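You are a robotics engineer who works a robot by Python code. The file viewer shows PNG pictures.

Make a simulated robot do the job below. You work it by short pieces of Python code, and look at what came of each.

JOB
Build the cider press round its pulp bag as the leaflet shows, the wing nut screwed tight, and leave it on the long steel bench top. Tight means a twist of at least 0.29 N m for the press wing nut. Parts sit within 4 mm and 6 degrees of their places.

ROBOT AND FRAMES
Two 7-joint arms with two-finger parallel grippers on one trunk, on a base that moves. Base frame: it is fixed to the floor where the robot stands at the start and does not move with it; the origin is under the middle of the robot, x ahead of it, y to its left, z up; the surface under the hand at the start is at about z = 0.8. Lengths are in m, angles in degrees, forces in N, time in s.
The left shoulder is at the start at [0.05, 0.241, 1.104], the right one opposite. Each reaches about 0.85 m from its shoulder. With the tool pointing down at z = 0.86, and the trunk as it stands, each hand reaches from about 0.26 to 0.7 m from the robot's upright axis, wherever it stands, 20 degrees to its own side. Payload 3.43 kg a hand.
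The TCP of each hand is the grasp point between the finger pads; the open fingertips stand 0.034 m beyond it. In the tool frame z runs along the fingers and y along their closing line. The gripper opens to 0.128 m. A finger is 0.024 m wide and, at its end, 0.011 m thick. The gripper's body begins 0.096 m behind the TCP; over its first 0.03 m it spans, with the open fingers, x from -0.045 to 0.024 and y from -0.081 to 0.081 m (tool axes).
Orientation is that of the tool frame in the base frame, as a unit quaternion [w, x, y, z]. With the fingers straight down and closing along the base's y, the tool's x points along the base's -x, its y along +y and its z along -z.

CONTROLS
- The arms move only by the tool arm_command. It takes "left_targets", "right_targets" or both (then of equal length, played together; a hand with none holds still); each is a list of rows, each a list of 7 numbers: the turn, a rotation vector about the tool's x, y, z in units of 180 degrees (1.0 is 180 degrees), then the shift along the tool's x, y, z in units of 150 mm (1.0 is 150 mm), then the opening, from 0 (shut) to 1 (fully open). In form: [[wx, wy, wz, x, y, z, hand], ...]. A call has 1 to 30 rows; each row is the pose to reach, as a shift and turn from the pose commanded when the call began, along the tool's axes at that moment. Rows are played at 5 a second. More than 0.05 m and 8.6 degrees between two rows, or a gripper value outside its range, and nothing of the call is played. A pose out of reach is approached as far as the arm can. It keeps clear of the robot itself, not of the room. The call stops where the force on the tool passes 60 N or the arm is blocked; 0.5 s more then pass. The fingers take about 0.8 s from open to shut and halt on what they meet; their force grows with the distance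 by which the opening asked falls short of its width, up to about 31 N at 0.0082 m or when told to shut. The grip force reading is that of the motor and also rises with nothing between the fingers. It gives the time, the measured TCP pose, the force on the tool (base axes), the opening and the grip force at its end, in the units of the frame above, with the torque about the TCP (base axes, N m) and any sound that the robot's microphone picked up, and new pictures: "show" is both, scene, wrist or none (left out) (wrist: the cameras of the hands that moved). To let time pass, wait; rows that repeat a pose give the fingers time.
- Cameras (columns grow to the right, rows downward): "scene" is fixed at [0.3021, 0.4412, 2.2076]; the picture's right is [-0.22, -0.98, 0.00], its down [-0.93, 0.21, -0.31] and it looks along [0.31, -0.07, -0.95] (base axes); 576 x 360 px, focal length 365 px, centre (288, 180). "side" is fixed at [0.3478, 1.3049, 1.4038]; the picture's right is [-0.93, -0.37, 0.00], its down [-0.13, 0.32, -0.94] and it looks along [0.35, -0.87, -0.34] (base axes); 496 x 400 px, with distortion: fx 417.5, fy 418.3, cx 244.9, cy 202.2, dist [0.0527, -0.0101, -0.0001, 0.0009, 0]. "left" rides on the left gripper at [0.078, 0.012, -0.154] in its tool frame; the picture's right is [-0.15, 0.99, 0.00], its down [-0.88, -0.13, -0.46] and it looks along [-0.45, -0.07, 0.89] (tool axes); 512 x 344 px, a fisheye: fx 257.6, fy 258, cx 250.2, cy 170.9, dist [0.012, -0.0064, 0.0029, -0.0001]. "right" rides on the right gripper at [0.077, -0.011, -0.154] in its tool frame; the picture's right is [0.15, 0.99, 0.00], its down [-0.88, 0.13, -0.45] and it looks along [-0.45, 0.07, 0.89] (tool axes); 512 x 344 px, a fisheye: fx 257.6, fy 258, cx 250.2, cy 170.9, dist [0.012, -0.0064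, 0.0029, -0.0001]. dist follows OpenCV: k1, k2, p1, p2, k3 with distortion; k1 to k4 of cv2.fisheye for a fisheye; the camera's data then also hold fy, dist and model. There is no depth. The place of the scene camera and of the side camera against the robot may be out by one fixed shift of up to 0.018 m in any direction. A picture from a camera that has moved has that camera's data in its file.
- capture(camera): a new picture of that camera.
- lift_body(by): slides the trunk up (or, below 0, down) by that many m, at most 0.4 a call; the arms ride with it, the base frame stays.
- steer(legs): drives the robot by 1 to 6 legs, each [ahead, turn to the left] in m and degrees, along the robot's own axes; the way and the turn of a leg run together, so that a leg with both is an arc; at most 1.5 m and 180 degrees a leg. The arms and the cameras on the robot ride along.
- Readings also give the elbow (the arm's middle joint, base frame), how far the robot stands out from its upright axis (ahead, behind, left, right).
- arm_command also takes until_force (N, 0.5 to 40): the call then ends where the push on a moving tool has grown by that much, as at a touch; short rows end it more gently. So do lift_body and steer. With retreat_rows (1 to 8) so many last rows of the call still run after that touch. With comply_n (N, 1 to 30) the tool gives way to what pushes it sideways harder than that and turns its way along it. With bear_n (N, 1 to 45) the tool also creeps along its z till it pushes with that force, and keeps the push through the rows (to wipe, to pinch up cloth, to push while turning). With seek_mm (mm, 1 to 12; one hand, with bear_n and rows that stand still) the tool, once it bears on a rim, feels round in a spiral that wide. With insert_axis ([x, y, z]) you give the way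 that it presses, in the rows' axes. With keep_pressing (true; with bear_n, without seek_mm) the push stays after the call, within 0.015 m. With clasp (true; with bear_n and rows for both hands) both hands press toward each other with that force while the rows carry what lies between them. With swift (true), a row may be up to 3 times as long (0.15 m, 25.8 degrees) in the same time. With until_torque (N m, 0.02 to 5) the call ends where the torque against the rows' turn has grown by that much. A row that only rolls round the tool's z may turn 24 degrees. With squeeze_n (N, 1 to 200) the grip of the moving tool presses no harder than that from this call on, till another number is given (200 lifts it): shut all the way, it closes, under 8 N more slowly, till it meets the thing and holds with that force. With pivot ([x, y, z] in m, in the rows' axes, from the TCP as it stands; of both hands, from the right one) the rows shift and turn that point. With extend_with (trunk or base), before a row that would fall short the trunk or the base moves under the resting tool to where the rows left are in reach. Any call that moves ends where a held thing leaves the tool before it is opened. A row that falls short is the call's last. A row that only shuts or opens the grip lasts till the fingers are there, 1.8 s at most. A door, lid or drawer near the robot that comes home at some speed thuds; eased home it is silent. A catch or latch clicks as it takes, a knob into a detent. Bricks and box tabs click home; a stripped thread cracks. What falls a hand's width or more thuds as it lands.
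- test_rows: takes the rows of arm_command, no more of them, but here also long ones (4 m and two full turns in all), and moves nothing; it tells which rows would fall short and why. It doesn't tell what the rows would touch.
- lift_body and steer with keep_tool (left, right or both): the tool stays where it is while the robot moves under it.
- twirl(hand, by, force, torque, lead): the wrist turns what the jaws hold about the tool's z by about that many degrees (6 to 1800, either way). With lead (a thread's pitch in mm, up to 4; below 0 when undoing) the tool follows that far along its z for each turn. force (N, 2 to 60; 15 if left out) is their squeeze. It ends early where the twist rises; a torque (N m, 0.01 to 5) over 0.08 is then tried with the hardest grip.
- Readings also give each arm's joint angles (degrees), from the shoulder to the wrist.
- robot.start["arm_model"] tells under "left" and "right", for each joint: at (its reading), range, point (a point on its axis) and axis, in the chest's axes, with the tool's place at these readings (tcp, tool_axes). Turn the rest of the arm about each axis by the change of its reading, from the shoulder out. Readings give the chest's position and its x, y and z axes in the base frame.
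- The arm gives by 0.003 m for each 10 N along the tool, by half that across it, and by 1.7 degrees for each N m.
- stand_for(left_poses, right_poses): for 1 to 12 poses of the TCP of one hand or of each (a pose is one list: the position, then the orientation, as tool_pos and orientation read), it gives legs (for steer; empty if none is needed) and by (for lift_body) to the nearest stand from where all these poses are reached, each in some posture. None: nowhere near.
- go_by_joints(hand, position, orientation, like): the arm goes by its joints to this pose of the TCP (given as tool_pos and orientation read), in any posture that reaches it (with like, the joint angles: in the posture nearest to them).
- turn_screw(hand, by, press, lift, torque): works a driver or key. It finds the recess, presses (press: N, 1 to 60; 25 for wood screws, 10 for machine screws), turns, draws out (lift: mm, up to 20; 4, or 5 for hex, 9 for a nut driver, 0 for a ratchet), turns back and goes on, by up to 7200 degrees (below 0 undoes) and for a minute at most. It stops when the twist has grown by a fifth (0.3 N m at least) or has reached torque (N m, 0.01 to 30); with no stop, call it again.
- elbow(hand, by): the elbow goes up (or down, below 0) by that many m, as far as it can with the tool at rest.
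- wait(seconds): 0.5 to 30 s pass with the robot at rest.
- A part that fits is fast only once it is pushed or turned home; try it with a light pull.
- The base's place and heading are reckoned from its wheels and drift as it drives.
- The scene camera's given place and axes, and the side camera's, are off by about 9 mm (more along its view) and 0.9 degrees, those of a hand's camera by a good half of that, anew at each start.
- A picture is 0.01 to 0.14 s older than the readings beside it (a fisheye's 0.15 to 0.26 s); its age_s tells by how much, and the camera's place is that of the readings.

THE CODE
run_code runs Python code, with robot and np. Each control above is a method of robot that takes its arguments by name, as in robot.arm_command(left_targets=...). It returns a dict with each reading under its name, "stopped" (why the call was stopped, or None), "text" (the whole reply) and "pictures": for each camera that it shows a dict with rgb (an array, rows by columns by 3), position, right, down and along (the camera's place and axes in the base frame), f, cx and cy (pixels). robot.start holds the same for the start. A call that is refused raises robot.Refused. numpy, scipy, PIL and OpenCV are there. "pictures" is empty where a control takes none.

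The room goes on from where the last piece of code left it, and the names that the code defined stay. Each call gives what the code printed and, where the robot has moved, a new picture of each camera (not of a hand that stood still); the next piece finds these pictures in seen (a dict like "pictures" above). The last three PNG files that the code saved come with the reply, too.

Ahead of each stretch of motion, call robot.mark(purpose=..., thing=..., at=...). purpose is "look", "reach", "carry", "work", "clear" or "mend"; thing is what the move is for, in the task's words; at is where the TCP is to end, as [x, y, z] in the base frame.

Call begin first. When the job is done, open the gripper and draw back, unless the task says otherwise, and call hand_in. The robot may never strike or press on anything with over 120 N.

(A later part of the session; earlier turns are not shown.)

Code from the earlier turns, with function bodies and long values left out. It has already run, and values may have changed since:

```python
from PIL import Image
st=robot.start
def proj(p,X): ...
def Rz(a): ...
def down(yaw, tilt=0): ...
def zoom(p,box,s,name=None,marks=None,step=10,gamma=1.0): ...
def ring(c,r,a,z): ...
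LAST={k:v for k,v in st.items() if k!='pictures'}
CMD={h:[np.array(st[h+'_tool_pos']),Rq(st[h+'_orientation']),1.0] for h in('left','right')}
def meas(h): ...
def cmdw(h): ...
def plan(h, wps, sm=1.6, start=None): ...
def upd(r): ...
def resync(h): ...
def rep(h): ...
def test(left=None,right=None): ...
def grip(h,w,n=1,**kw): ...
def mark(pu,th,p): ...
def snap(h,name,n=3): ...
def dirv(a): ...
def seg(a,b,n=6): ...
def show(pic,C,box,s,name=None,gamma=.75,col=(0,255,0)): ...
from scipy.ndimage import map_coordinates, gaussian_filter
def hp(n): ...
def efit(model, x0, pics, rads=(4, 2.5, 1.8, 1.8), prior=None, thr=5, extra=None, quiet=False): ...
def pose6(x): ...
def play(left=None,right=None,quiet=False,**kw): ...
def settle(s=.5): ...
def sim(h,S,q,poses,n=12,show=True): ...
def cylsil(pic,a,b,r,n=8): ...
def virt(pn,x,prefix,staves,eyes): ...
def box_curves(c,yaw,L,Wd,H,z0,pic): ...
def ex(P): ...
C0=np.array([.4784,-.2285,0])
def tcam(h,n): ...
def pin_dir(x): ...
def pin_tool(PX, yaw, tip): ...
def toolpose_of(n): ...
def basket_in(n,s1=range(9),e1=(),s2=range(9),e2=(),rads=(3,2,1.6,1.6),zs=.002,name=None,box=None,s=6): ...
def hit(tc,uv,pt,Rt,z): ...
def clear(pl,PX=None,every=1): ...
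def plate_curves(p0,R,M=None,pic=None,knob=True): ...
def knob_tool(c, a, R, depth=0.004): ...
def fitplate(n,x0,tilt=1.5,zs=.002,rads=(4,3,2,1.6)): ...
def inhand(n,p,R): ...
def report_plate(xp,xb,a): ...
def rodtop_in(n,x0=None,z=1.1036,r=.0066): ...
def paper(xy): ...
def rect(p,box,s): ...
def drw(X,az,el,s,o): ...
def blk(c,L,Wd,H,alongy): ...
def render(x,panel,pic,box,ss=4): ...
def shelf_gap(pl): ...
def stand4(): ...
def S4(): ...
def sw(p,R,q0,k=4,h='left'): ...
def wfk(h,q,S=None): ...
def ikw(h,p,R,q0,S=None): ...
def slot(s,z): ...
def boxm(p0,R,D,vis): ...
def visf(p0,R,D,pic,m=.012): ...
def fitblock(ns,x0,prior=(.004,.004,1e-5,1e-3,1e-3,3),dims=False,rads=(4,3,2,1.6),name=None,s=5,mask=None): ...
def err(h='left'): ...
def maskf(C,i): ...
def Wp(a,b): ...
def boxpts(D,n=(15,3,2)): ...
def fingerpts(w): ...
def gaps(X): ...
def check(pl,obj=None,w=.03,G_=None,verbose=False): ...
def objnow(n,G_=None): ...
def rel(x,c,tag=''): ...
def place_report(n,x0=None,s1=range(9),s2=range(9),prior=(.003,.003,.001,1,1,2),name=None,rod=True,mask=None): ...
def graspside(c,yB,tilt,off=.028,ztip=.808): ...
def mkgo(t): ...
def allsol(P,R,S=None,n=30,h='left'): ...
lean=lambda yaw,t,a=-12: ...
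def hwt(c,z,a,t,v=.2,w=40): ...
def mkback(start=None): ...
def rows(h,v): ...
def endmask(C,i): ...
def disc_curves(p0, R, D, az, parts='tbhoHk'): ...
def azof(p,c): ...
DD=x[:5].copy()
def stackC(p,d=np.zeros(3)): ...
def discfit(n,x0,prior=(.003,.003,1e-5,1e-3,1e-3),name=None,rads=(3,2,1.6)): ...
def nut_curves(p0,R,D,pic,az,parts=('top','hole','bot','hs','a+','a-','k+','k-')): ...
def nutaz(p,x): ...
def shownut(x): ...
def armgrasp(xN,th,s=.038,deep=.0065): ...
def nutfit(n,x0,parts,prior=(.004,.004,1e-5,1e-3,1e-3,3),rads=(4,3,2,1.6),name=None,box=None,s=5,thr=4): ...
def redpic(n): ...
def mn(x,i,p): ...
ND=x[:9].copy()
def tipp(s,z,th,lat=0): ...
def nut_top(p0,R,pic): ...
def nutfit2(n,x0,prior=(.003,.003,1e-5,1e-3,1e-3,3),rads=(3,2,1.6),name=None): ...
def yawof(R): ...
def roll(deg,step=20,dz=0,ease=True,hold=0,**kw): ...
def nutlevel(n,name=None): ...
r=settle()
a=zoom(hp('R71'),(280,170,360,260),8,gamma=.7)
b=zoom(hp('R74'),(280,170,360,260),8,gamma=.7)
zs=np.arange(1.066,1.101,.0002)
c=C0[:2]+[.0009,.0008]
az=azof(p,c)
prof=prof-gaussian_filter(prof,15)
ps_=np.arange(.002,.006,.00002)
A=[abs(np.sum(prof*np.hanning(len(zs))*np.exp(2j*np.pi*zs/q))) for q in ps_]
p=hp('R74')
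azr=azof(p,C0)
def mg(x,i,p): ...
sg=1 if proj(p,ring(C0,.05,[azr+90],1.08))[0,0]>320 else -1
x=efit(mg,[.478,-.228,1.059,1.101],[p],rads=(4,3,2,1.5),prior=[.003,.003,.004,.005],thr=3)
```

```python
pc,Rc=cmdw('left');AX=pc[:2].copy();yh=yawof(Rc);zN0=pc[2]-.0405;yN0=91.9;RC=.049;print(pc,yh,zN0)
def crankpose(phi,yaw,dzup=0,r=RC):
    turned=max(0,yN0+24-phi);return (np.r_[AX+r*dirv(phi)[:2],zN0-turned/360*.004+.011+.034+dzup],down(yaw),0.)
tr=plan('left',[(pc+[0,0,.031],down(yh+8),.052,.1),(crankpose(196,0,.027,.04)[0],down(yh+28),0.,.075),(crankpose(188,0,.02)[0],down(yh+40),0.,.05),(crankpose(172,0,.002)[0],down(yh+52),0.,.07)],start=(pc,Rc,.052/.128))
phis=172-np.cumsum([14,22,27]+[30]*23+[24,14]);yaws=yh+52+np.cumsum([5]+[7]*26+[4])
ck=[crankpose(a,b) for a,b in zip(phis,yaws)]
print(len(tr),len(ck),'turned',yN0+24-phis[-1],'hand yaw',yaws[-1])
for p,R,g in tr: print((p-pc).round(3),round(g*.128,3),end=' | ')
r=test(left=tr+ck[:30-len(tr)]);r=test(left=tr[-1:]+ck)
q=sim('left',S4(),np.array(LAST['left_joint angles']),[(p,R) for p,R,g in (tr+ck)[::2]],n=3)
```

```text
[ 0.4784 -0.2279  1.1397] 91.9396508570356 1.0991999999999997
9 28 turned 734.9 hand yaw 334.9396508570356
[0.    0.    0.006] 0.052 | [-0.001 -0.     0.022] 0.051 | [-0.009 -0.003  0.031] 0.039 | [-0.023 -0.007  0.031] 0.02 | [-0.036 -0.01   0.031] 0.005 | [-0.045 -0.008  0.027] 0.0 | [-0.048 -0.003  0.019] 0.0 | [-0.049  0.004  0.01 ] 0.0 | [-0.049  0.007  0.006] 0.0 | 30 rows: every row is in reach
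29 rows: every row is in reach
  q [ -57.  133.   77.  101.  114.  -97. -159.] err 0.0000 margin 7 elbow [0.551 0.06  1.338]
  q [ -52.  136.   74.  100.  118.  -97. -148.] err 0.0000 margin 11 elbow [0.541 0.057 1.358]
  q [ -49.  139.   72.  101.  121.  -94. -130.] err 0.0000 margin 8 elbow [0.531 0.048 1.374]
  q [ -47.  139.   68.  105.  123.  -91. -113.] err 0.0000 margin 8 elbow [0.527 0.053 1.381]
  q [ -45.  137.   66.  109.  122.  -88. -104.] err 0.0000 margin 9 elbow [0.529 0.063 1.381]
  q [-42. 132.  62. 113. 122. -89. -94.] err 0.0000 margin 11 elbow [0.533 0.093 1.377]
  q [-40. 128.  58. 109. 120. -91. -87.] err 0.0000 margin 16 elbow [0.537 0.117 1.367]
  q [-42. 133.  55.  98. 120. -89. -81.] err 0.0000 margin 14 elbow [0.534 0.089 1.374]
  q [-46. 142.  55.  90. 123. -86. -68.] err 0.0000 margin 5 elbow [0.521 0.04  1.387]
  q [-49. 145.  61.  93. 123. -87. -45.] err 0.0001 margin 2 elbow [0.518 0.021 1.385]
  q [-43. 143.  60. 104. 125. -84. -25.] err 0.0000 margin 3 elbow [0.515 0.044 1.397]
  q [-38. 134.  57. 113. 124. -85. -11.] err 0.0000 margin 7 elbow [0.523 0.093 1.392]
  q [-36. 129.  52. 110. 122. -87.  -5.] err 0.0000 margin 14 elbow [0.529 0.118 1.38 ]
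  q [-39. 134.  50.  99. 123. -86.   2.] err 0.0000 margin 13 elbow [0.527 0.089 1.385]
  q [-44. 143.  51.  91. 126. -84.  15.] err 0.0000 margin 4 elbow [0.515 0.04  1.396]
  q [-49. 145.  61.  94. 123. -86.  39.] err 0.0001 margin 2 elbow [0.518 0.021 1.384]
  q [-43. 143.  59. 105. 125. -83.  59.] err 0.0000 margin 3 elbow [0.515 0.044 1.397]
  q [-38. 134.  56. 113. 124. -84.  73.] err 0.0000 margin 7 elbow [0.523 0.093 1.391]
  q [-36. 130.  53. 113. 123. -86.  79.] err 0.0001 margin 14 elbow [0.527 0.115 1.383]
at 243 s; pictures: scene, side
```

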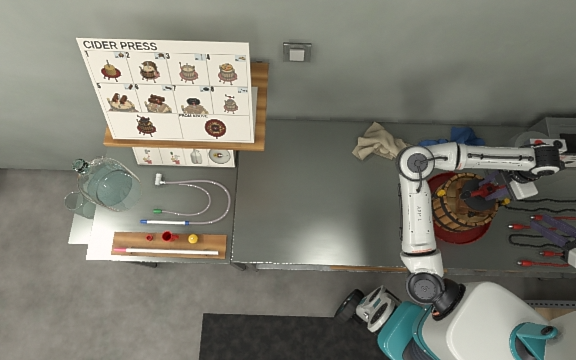

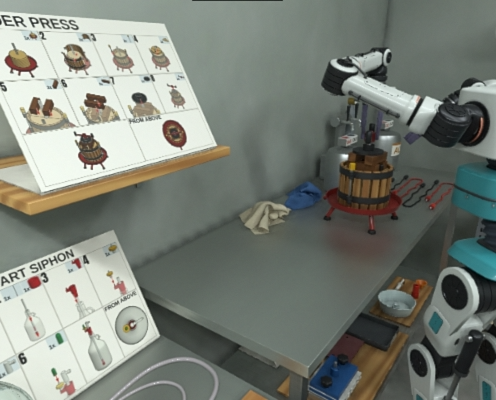

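```python
tr=plan('left',[(pc+[0,0,.032],down(yh+8),.052,.1),(crankpose(198,0,.028,.042)[0],down(yh+30),0.,.075),(crankpose(190,0,.027)[0],down(yh+42),0.,.04),(crankpose(172,0,.006)[0],down(yh+54),0.,.07)],start=(pc,Rc,.052/.128))
phis=172-np.cumsum([14,22,27]+[30]*23+[24,14]);yaws=yh+54+np.cumsum([5]+[7]*26+[4])
ck=[crankpose(a,b,dz) for a,b,dz in zip(phis,yaws,[.002]+[0]*27)]
mark('reach','wing nut',tr[-1][0])
grip('left',.052,quiet=True);r=play(left=tr,quiet=True);rep('left')
snap('left','L75');zoom(hp('L75'),(100,0,420,270),3,'a.png',gamma=.6);
```

```text
info  ['left_mean force: [-0.21, -0.05, -0.89]', 'right_mean force: [-0.19, -0.11, -0.05]', "left joints allow a turn about the tool's z of: [10.0, -340.0]", 'stops so far: 1']
info  ["left joints allow a turn about the tool's z of: [70.0, -280.0]", 'stops so far: 1']
left t 246.0 p [ 0.4296 -0.2227  1.1488] err mm [-0.3 -1.7 -1.4] deg [-0.2  0.1  0.1] F [-0.5, 0.6, -0.6] T [-0.02, 0.01, -0.01] w 0.0 gf 23.4 
   q [-42.9, 138.6, 63.3, 108.1, 124.0, -86.8, -102.5] elbow [0.525  0.0635 1.3913]
at 246 s; pictures: scene, left, side, a.png
```

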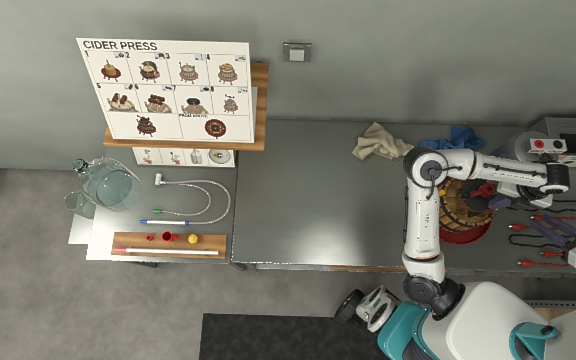

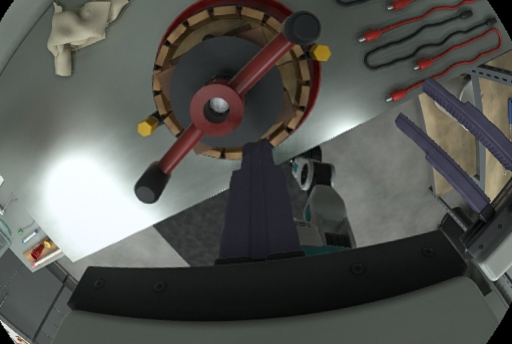

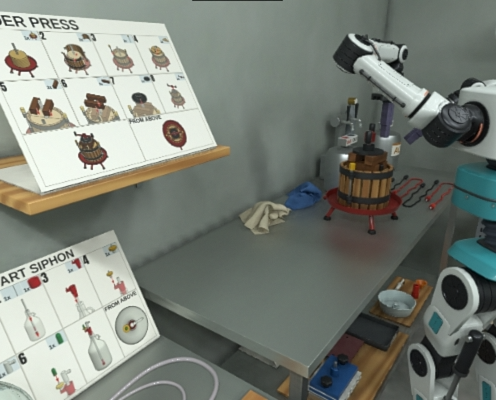

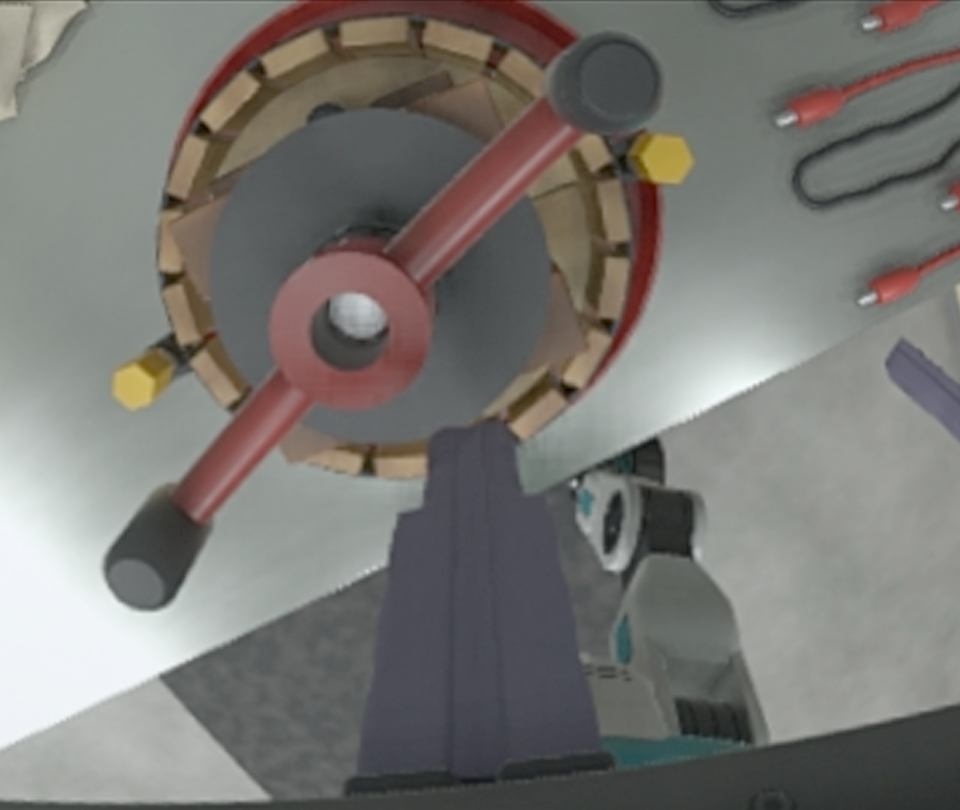

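```python
mark('work','wing nut',ck[-1][0])
r=play(left=ck,quiet=True);r=settle();rep('left');print(r['left_mean force'])
snap('left','L76',5);snap('right','R76',5)
turned=yN0+24-phis[-1];x0=np.r_[.4795,-.228,zN0+.001-turned/360*.004,0,0,yN0-turned]
def nut_any(p0,R,pic):
    X=lambda A:p0+A@R.T;w=lambda v:p0+R@np.array(v,float)
    C=[('top',X(ring((0,0),ND[0],np.arange(0,361,12),ND[1]))),('hole',X(ring((0,0),ND[2],np.arange(0,361,20),ND[1])))]
    for s in(1,-1): C+=[('a',l) for l in cylsil(pic,w([s*.024,0,ND[4]]),w([s*.066,0,ND[4]]),.0064,10)]+[('kt',X(ring((s*ND[5],0),.0076,np.arange(0,361,30),ND[8])))]
    return C
p=hp('L76');show(p,nut_any(*pose6(x0),p),(90,0,430,290),3,'a.png',gamma=.6)
p=hp('R76');xg=efit(mg,[.4779,-.2309,1.0613,1.102-turned/360*.004],[p],rads=(2,1.5,1.5),prior=[.001,.001,.002,.003],thr=3);print('gap',xg[3]-xg[2]-DD[3])
show(p,mg(xg,0,p),(290,160,370,240),11,'b.png',gamma=.7);
```

```text
info  ["left joints allow a turn about the tool's z of: [260.0, -100.0]", 'stops so far: 1']
left t 252.5 p [ 0.4682 -0.1798  1.1339] err mm [-0.9 -0.  -2.1] deg [-0.3  0.1  0.1] F [-0.9, 0.6, 0.0] T [0.03, 0.01, 0.0] w 0.0 gf 24.4 
   q [-33.4, 131.5, 49.5, 113.2, 123.9, -83.4, 80.7] elbow [0.5226 0.1138 1.3936]
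[-0.66, -0.56, -0.08]
edges [48] rms 0.43 x [ 0.4778 -0.231   1.0612  1.0928] sig [0.0008 0.0006 0.0003 0.0004]
gap 0.004255353247939606
at 253 s; pictures: scene, left, side, a.png, b.png
```

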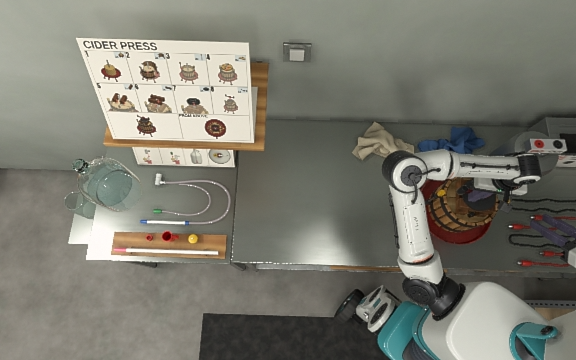

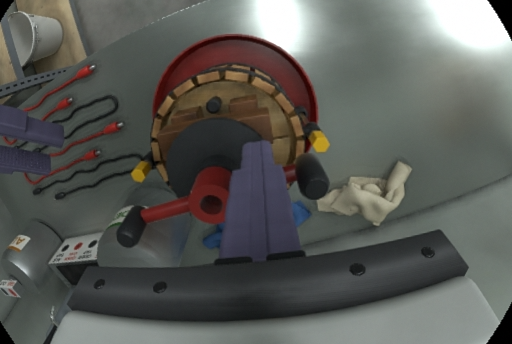

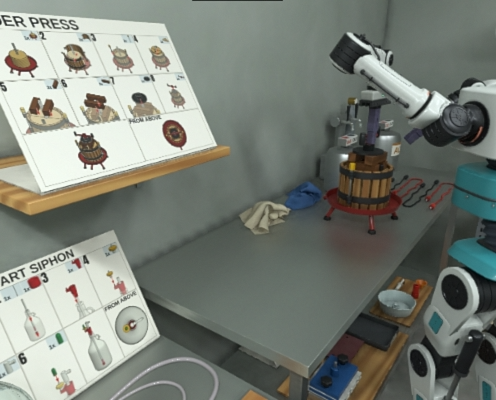

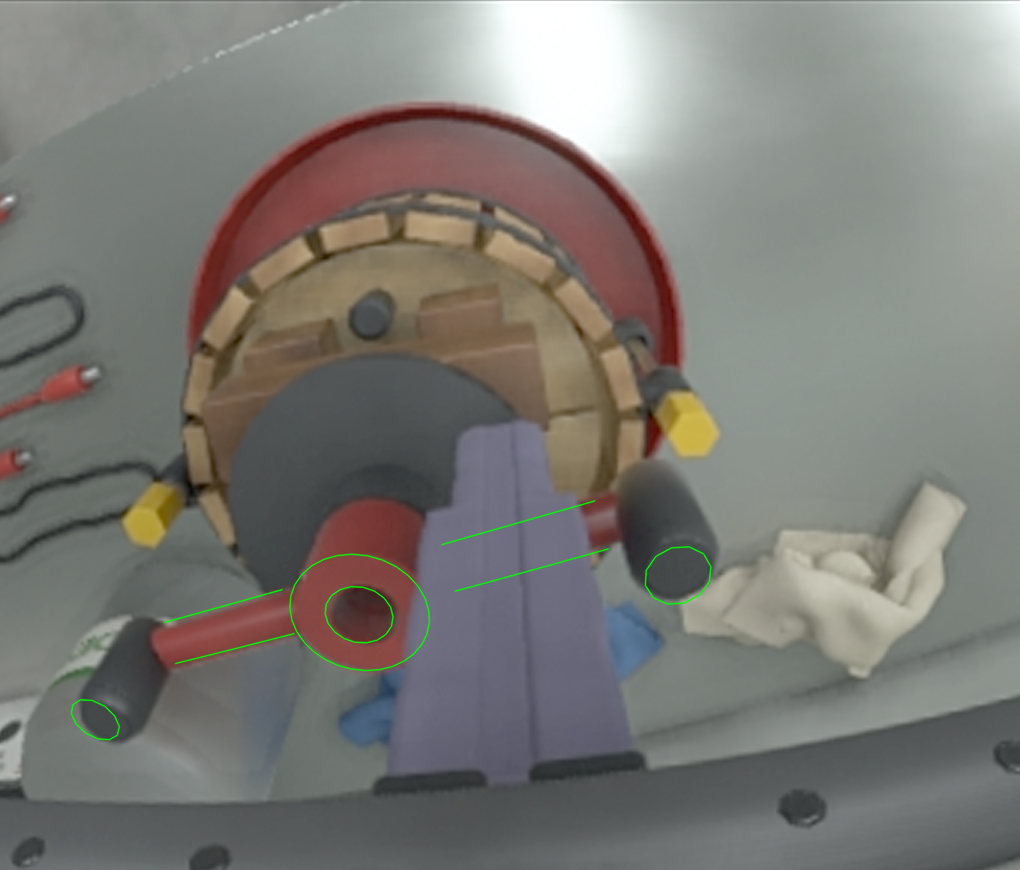

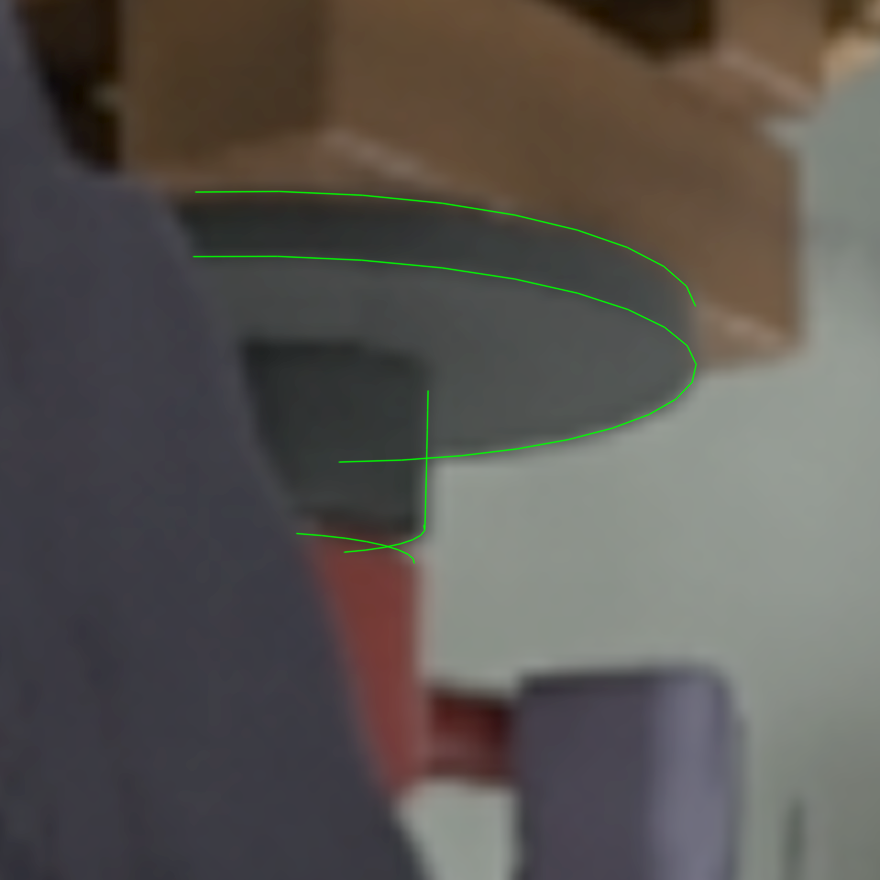

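```python
def mg2(yaw,s,parts):
    def m(x,i,p):
        C=mg(x,i,p)[:4];p0=np.r_[x[:2],x[3]];R=Rz(yaw);w=lambda v:p0+R@np.array(v,float)
        if 'nb' in parts: C.append(mg(x,i,p)[4])
        if 'a' in parts: C+=[('a',l) for l in cylsil(p,w([s*parts['a'][0],0,ND[4]]),w([s*parts['a'][1],0,ND[4]]),x[4],12)]
        if 'k' in parts:
            a=azof(p,w([s*.08,0,0]));C+=[('kb',ring(w([s*.08,0,0]),.008,a+np.arange(-50,51,20),x[3]+ND[7])),('kt',ring(w([s*.08,0,0]),.0076,a+180+np.arange(-50,51,20),x[3]+ND[8]))]
        return C
    return m
ims=[]
for n,yaw,z,parts in(('R74',91.9,1.102,{'nb':1,'a':(.036,.062),'k':1}),('R76',91.9-735+720,1.0938,{'a':(.026,.036)})):
    p=hp(n);m=mg2(yaw,1,parts);x=efit(m,[.4779,-.2309,1.0613,z,.0066],[p],rads=(3,2,1.5,1.5),prior=[.001,.001,.002,.003,.0005],thr=3);print(n,'gap',x[3]-x[2]-DD[3])
    ims.append(show(p,m(x,0,p),(295,165,380,250),8,gamma=.7))
Image.fromarray(np.hstack(ims)).save('a.png')
p=hp('L76');az=azof(p,C0)
def ml(x,i,p):
    C=nut_any(np.r_[x[:2],x[3]],Rz(x[4]),p);C=[C[1],C[4]]+C[5:]+[('top',ring(x[:2],ND[0],az+np.arange(-10,200,12),x[3]+ND[1])),('nb',ring(x[:2],ND[0],az+np.arange(-40,61,10),x[3]))]
    return C+[('f',ring(x[:2],DD[0],az+np.arange(-30,111,7),x[2]+DD[1])),('k',ring(x[:2],DD[2],az+np.arange(-50,51,10),x[2]+DD[1]))]
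x=efit(ml,[.4795,-.228,1.058,1.091,77],[p],rads=(3,2,1.5,1.5),prior=[.003,.003,.003,.003,3],thr=3);print('L76 gap',x[3]-x[2]-DD[3])
show(p,ml(x,0,p),(110,100,340,260),5,'b.png',gamma=.6);
```

```text
edges [79] rms 0.36 x [ 0.4781 -0.2308  1.0613  1.1013  0.0065] sig [0.0008 0.0006 0.0003 0.0002 0.0002]
R74 gap 0.012745730378191409
edges [62] rms 0.41 x [ 0.4779 -0.231   1.0612  1.0932  0.0066] sig [0.0008 0.0006 0.0003 0.0002 0.0002]
R76 gap 0.004676085193421695
edges [115] rms 0.51 x [ 0.4804 -0.2271  1.0587  1.0913 78.0696] sig [0.0002 0.0002 0.001  0.0003 0.1207]
L76 gap 0.0052848583621508995
at 253 s; pictures: a.png, b.png
```

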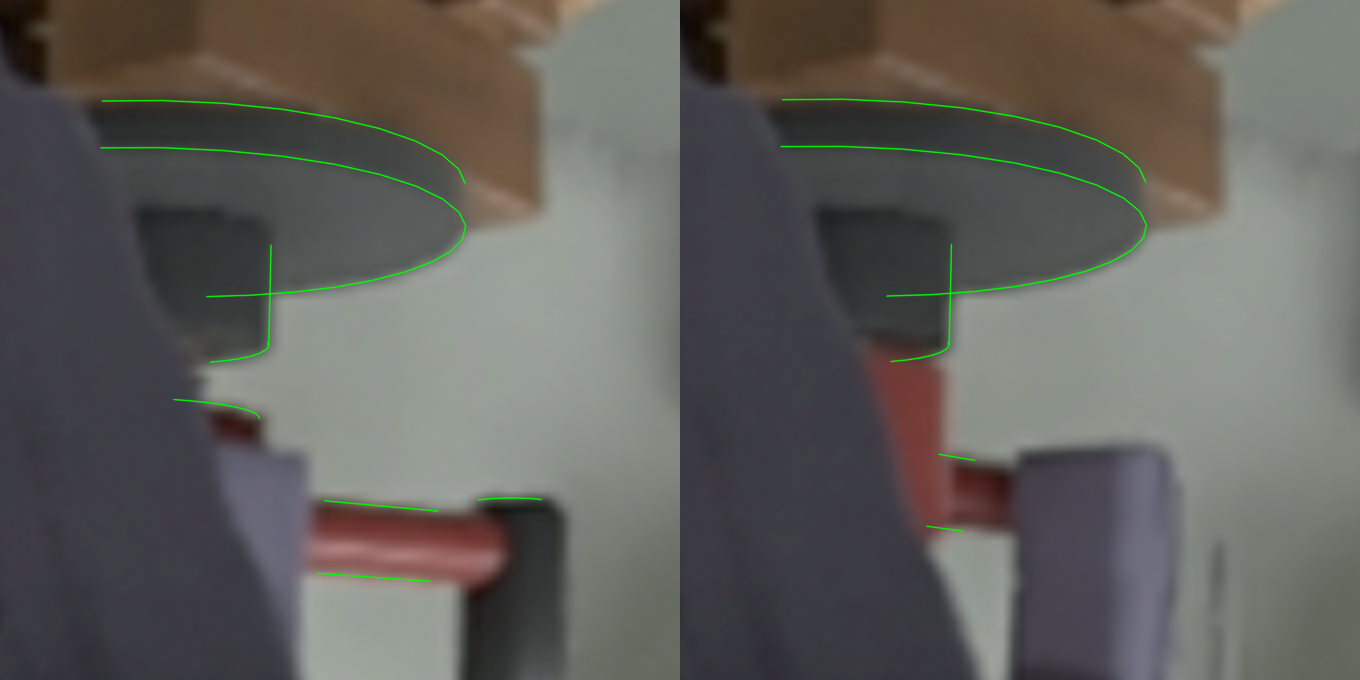

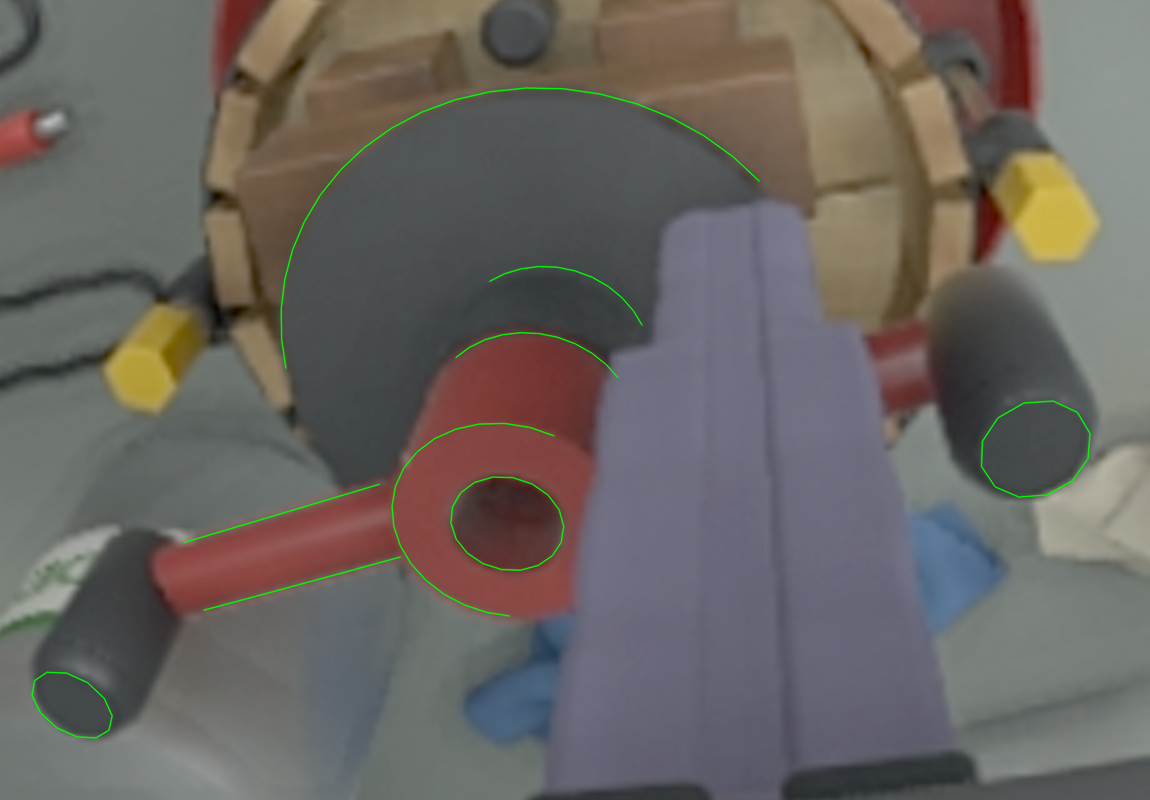

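```python
ph0,yw0=phis[-1],yaws[-1]
phis2=ph0-np.cumsum([14,26]+[30]*7+[28,22]);yaws2=yw0+np.cumsum([5]+[7.5]*10)
phis3=phis2[-1]-np.arange(1,14)*5
ck2=[crankpose(a,b,.001) for a,b in zip(phis2,yaws2)];ck3=[crankpose(a,yaws2[-1],.001) for a in phis3]
mark('work','wing nut',ck3[-1][0])
r=play(left=ck2,quiet=True);print(LAST['left_wrist_force'])
r=play(left=ck3,until_force=3,quiet=True);r=settle();rep('left');print(r['left_mean force'])
snap('left','L77',5);snap('right','R77',5)
pm=meas('left')[0];ph=np.degrees(np.arctan2(*(pm[:2]-AX)[::-1]));print('finger azimuth',ph)
p=hp('L77');x0=np.r_[.480,-.2275,1.0875,ph-23]
x=efit(lambda x,i,p:nut_any(x[:3],Rz(x[3]),p),x0,[p],rads=(5,3,2,1.5),prior=[.003,.003,.002,4]);show(p,nut_any(x[:3],Rz(x[3]),p),(90,0,430,290),3,'a.png',gamma=.6)
zoom(hp('R77'),(290,160,370,240),10,'b.png',gamma=.7);
```

```text
info  ["left joints allow a turn about the tool's z of: [340.0, -10.0]", 'stops so far: 1']
[-2.3, -1.7, 0.0]
info  ["left joints allow a turn about the tool's z of: [340.0, -20.0]", 'stops so far: 1']
left t 258.8 p [ 0.4737 -0.179   1.1315] err mm [ 0.4  0.2 -1.5] deg [-0.2  0.1  0.2] F [-0.2, -0.3, 0.5] T [-0.01, 0.01, 0.04] w 0.0 gf 24.3 
   q [-33.3, 131.5, 48.2, 112.5, 123.9, -83.1, 159.5] elbow [0.5201 0.116  1.3904]
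[-0.58, 0.38, 0.36]
finger azimuth 95.53103653936795
edges [77] rms 0.57 x [ 0.4772 -0.2281  1.0914 71.3899] sig [0.0002 0.0001 0.0006 0.1172]
at 259 s; pictures: scene, left, side, a.png, b.png
```

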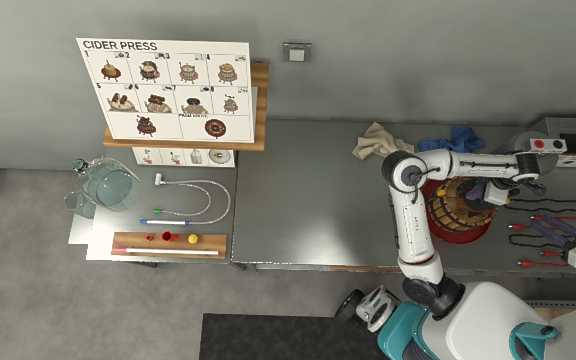

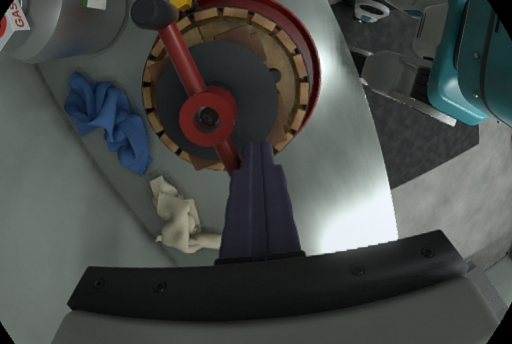

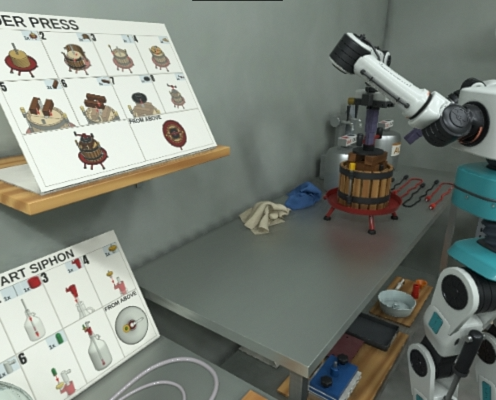

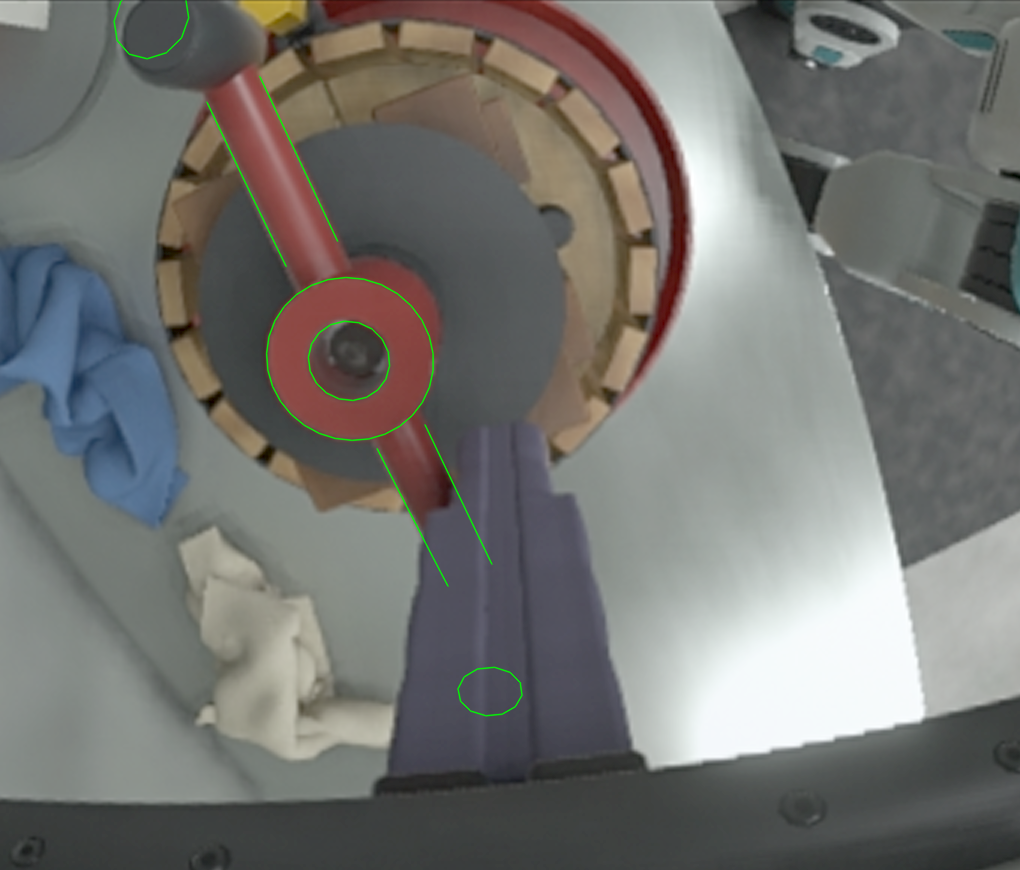

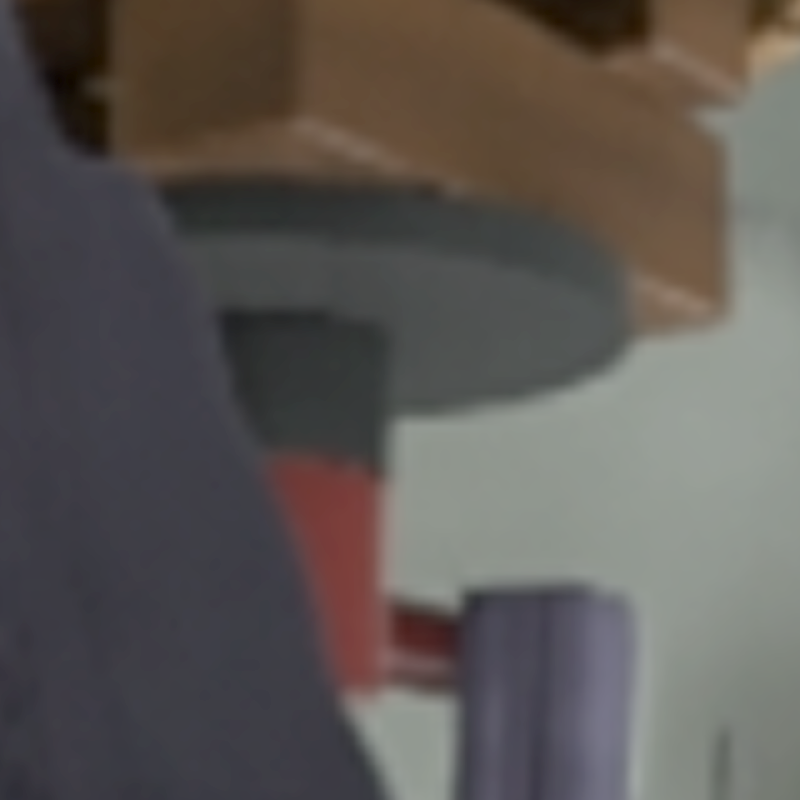

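```python
pc,Rc=cmdw('left');zN=1.0866;yh=61
cen=np.r_[AX+[.0005,.0005],zN+.0425]
tr=plan('left',[(pc+.004*dirv(ph+90)+[0,0,.027],down(yh),.006,.09),(cen+.022*dirv(ph)+[0,0,.031],down(yh),.054,.07),(cen+[0,0,.029],down(yh),.056,.05),(cen,down(yh),.054,.06)])
for p,R,g in tr: print((p-cen).round(3),round(g*.128,3),end=' | ')
r=test(left=tr);mark('reach','wing nut',cen)
r=play(left=tr,quiet=True);settle();rep('left');snap('left','L78',5)
xN=nutfit2('L78',np.r_[.479,-.228,zN,0,0,71.4],prior=(.003,.003,.0007,.3,.3,3),rads=(4,3,2,1.6),name='a.png');g=inhand('L78',*pose6(xN));print(g[0])
```

```text
[-0.006  0.048  0.009] 0.001 | [-0.008  0.047  0.023] 0.006 | [-0.007  0.04   0.031] 0.021 | [-0.004  0.027  0.031] 0.043 | [-0.002  0.016  0.03 ] 0.054 | [-0.001  0.007  0.03 ] 0.055 | [-0.     0.001  0.024] 0.056 | [0.    0.    0.014] 0.055 | [0.    0.    0.004] 0.054 | [0. 0. 0.] 0.054 | 10 rows: every row is in reach
info  ["left joints allow a turn about the tool's z of: [340.0, -10.0]", 'stops so far: 1']
left t 261.9 p [ 0.4797 -0.2285  1.1267] err mm [ 0.8 -1.1 -2.4] deg [-0.3  0.1 -0. ] F [-0.1, -0.1, -0.3] T [-0.02, 0.02, -0.01] w 0.0543 gf 0.1 
   q [-38.8, 139.9, 49.3, 103.2, 125.5, -80.4, 161.0] elbow [0.5144 0.0694 1.404 ]
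edges [79] rms 0.62 x [ 0.4787 -0.2272  1.0879 -0.0924 -0.0789 69.7246] sig [0.0002 0.0002 0.0003 0.2798 0.2758 0.0827]
[0.0004 0.0015 0.0408]
at 262 s; pictures: scene, left, side, a.png
```

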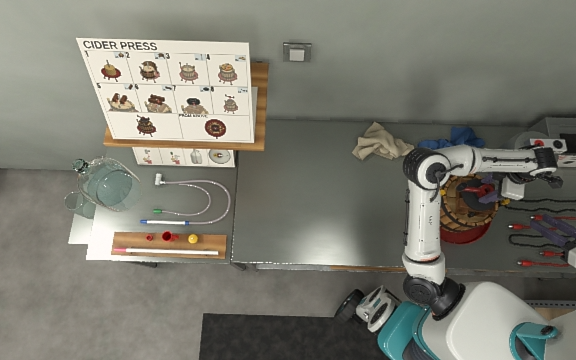

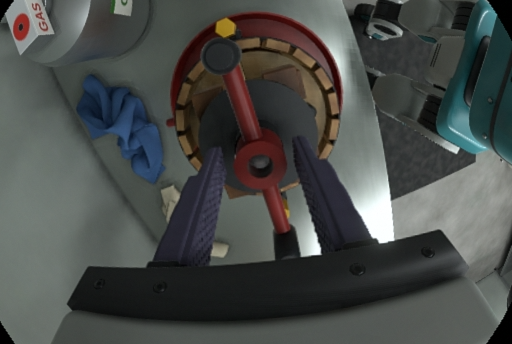

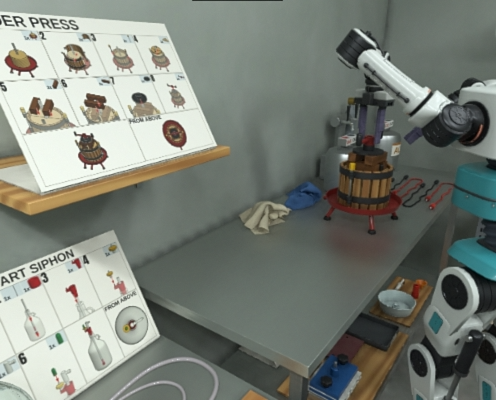

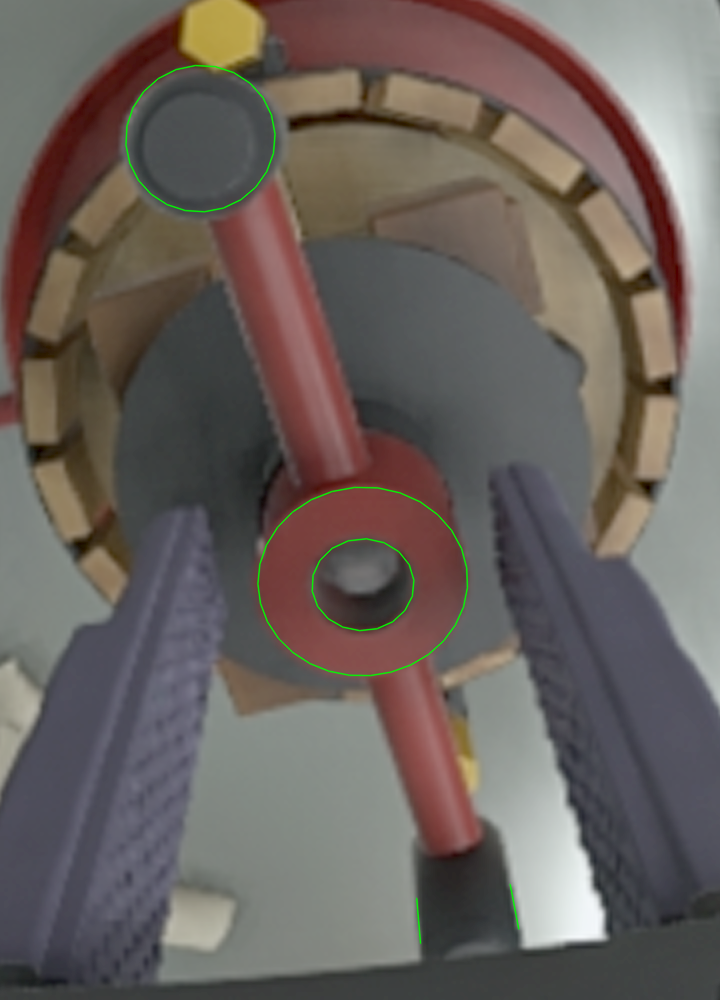

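```python
pc,Rc=cmdw('left');p1=pc+Rc@[.0005,.0014,-.001]
play(left=[(p1,Rc,.046/.128)],quiet=True);grip('left',0,quiet=True);r=settle();rep('left');print(r['left_mean force'])
mark('work','wing nut',meas('left')[0]-[0,0,.002])
r=roll(140,5,bear_n=2,until_torque=.15);r=settle();rep('left');print(r['text'])
```

```text
info  ["left joints allow a turn about the tool's z of: [340.0, -10.0]", 'stops so far: 1']
info  ['left_mean force: [0.36, -0.41, 0.17]', 'right_mean force: [0.16, 0.24, 0.15]', "left joints allow a turn about the tool's z of: [340.0, -10.0]", 'stops so far: 1']
left t 264.1 p [ 0.4779 -0.2289  1.1285] err mm [ 0.5 -1.7 -1.6] deg [-0.3  0.1 -0. ] F [0.3, 0.4, -0.5] T [-0.03, 0.0, 0.0] w 0.0371 gf 30.8 
   q [-38.8, 140.2, 49.4, 103.3, 125.7, -80.2, 161.3] elbow [0.5138 0.0669 1.4029]
[0.1, -0.29, 0.38]
stopped: stopped in row 7 (left hand): the torque grew by the amount asked; the commanded pose is now the measured one ["left joints allow a turn about the tool's z of: [320.0, -30.0]", 'stops so far: 1']
J7 change -20.3  dz -0.30 mm
left t 265.9 p [ 0.4776 -0.2288  1.1282] err mm [0. 0. 0.] deg [0. 0. 0.] F [-0.2, -1.1, 1.4] T [0.09, 0.04, -0.15] w 0.0367 gf 29.5 
   q [-40.5, 139.1, 51.8, 103.3, 124.3, -81.6, 141.0] elbow [0.5206 0.067  1.3998]
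left t 266.4 p [ 0.4775 -0.2288  1.1282] err mm [-0.1 -0.   0. ] deg [0. 0. 0.] F [-0.6, 0.0, 0.0] T [0.06, 0.04, -0.17] w 0.0367 gf 29.9 
   q [-40.5, 139.1, 51.8, 103.3, 124.3, -81.6, 141.0] elbow [0.5191 0.0666 1.3957]
t: 266.4
left_tool_pos: [0.4774, -0.2297, 1.1282]
left_orientation: [-0.001, -0.338, 0.941, -0.001]
left_wrist_force: [-0.6, 0.0, 0.0]
left_mean force: [-0.15, -0.63, 0.16]
left_torque: [0.06, 0.04, -0.17]
left_gripper_width: 0.0367
left_finger_force: 29.9
left_joint angles: [-40.5, 139.1, 51.8, 103.3, 124.3, -81.6, 141.0]
left_elbow: [0.5198, 0.0656, 1.3957]
right_tool_pos: [0.3338, -0.3706, 1.1059]
right_orientation: [0.38, -0.096, 0.919, 0.039]
right_wrist_force: [0.3, -0.1, 0.4]
right_mean force: [0.08, -0.32, -0.18]
right_torque: [0.0, 0.05, 0.01]
right_gripper_width: 0.0355
right_finger_force: 0.1
right_joint angles: [101.9, 37.7, -93.5, 114.1, -89.9, 45.5, -165.8]
right_elbow: [-0.1145, -0.4976, 1.2674]
trunk travel left (down, up): [-0.389, 0.012]
robot x, y, heading: [0.0389, -0.0084, -54.2]
stands out: [0.502, 0.28, 0.506, 0.474]
chest position: [0.0416, -0.0109, 1.2175]
chest axes: [[0.5877, -0.8091, -0.0001], [0.8091, 0.5877, 0.0001], [0.0, -0.0001, 1.0]]
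stops so far: 1
at 266 s; pictures: scene, left, side
```

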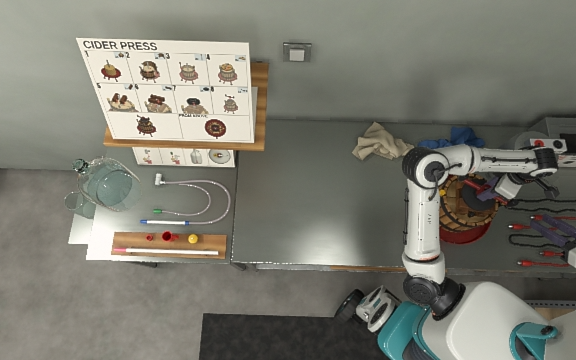

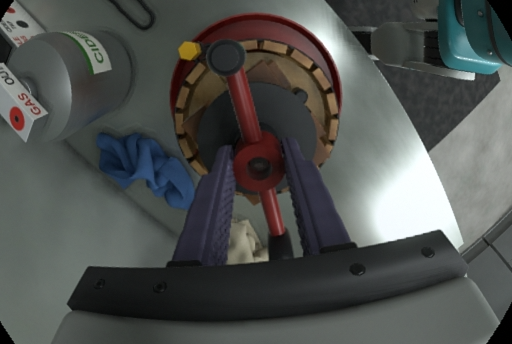

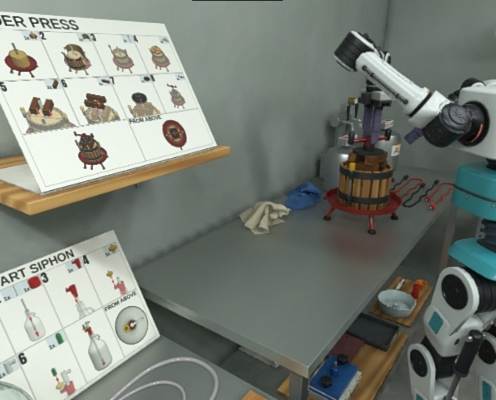

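```python
snap('left','L79',5);snap('right','R79',5)
xN=nutfit2('L79',np.r_[.479,-.228,1.087,0,0,45],prior=(.003,.003,.002,.3,.3,3),rads=(5,3,2,1.6),name='a.png');print('hand yaw',yawof(toolpose_of('L79')[1]))
a=zoom(hp('R77'),(260,130,380,240),6,gamma=.7);b=zoom(hp('R79'),(260,130,380,240),6,gamma=.7);Image.fromarray(np.hstack([a,b])).save('b.png')
def step(d):
    r=robot.arm_command(left_targets=[[0,0,d/180,0,0,0,0.]]);upd(r);resync('left')
    print('step %.1f J7 %.1f yaw %.2f'%(d,LAST['left_joint angles'][6],yawof(meas('left')[1])),'T',LAST['left_torque'],'F',LAST['left_wrist_force'],'w',LAST['left_gripper_width'],r['stopped'],[l for l in r['text'].split('\n') if l.split(':')[0] not in st and 'allow' not in l and 'so far' not in l]);return LAST['left_torque'][2]
print(yawof(meas('left')[1]))
for k in range(3):
    T=step(.7)
    if T>.25: break
```

```text
edges [72] rms 0.6 x [ 0.4795 -0.2274  1.0871 -0.1911  0.0793 45.3251] sig [0.0002 0.0002 0.0004 0.2778 0.2762 0.0781]
hand yaw 39.66571872750241
39.672775353817
step 0.7 J7 140.9 yaw 39.67 T [-0.01, -0.01, 0.21] F [-1.7, -0.1, 1.1] w 0.0367 None []
step 0.7 J7 140.7 yaw 39.42 T [-0.11, 0.02, 0.35] F [-2.6, 3.2, 0.2] w 0.0367 None []
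at 267 s; pictures: scene, side, a.png, b.png
```

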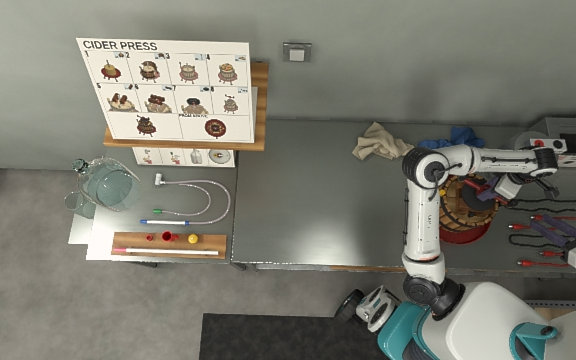

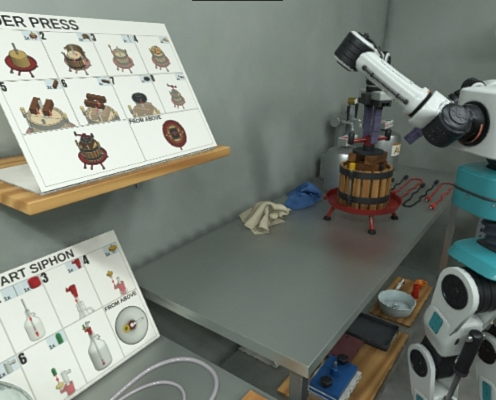

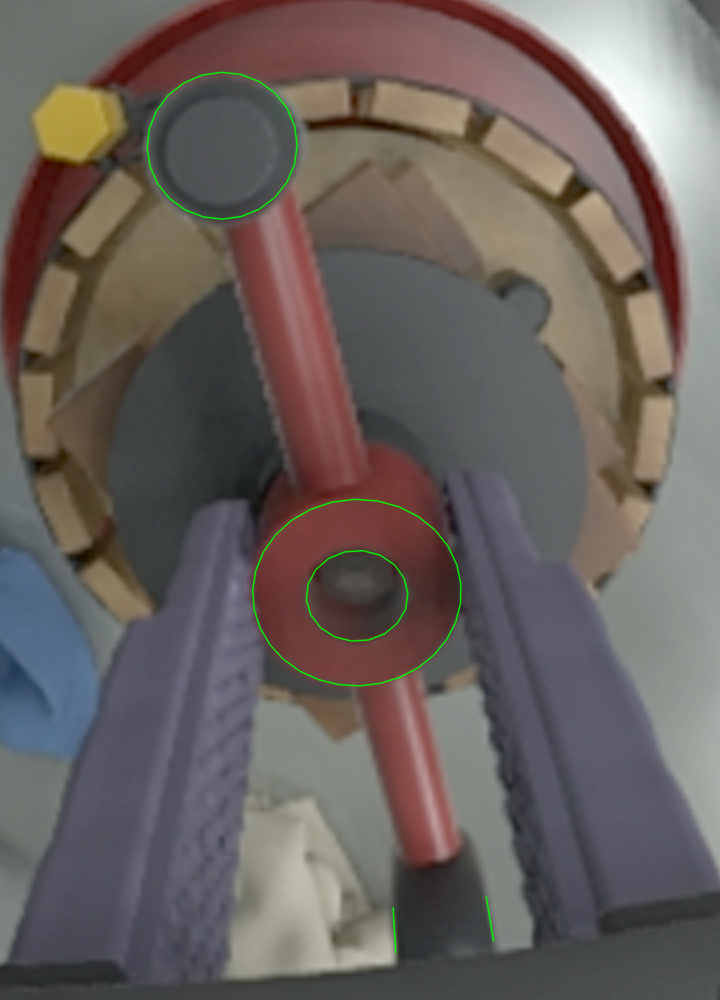

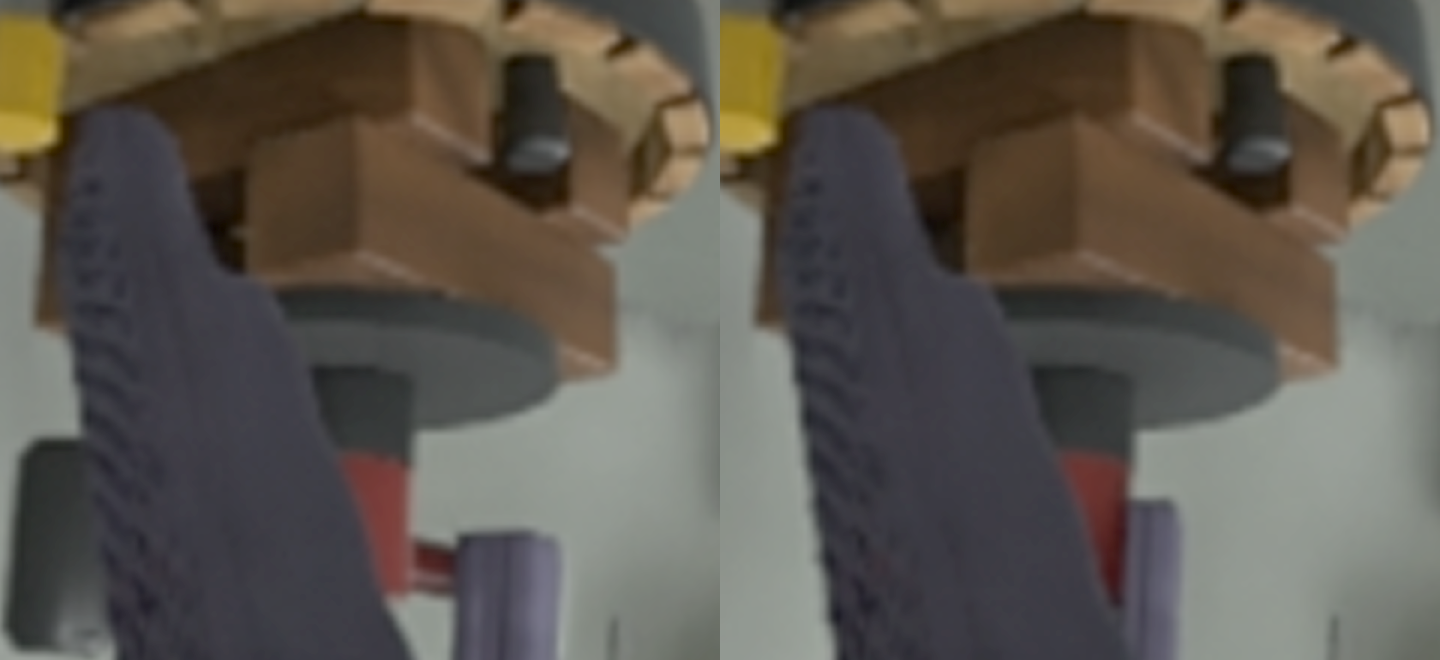

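```python
for k in range(8):
    T=step(2.)
    if T>.44: break
r=settle();print(LAST['left_torque'],r['left_mean force'])
```

```text
step 2.0 J7 139.0 yaw 37.72 T [0.0, -0.05, 0.57] F [-3.0, 1.6, 1.1] w 0.0367 None []
[0.02, -0.03, 0.46] [-2.86, 0.78, 1.78]
at 268 s; pictures: scene, side
```

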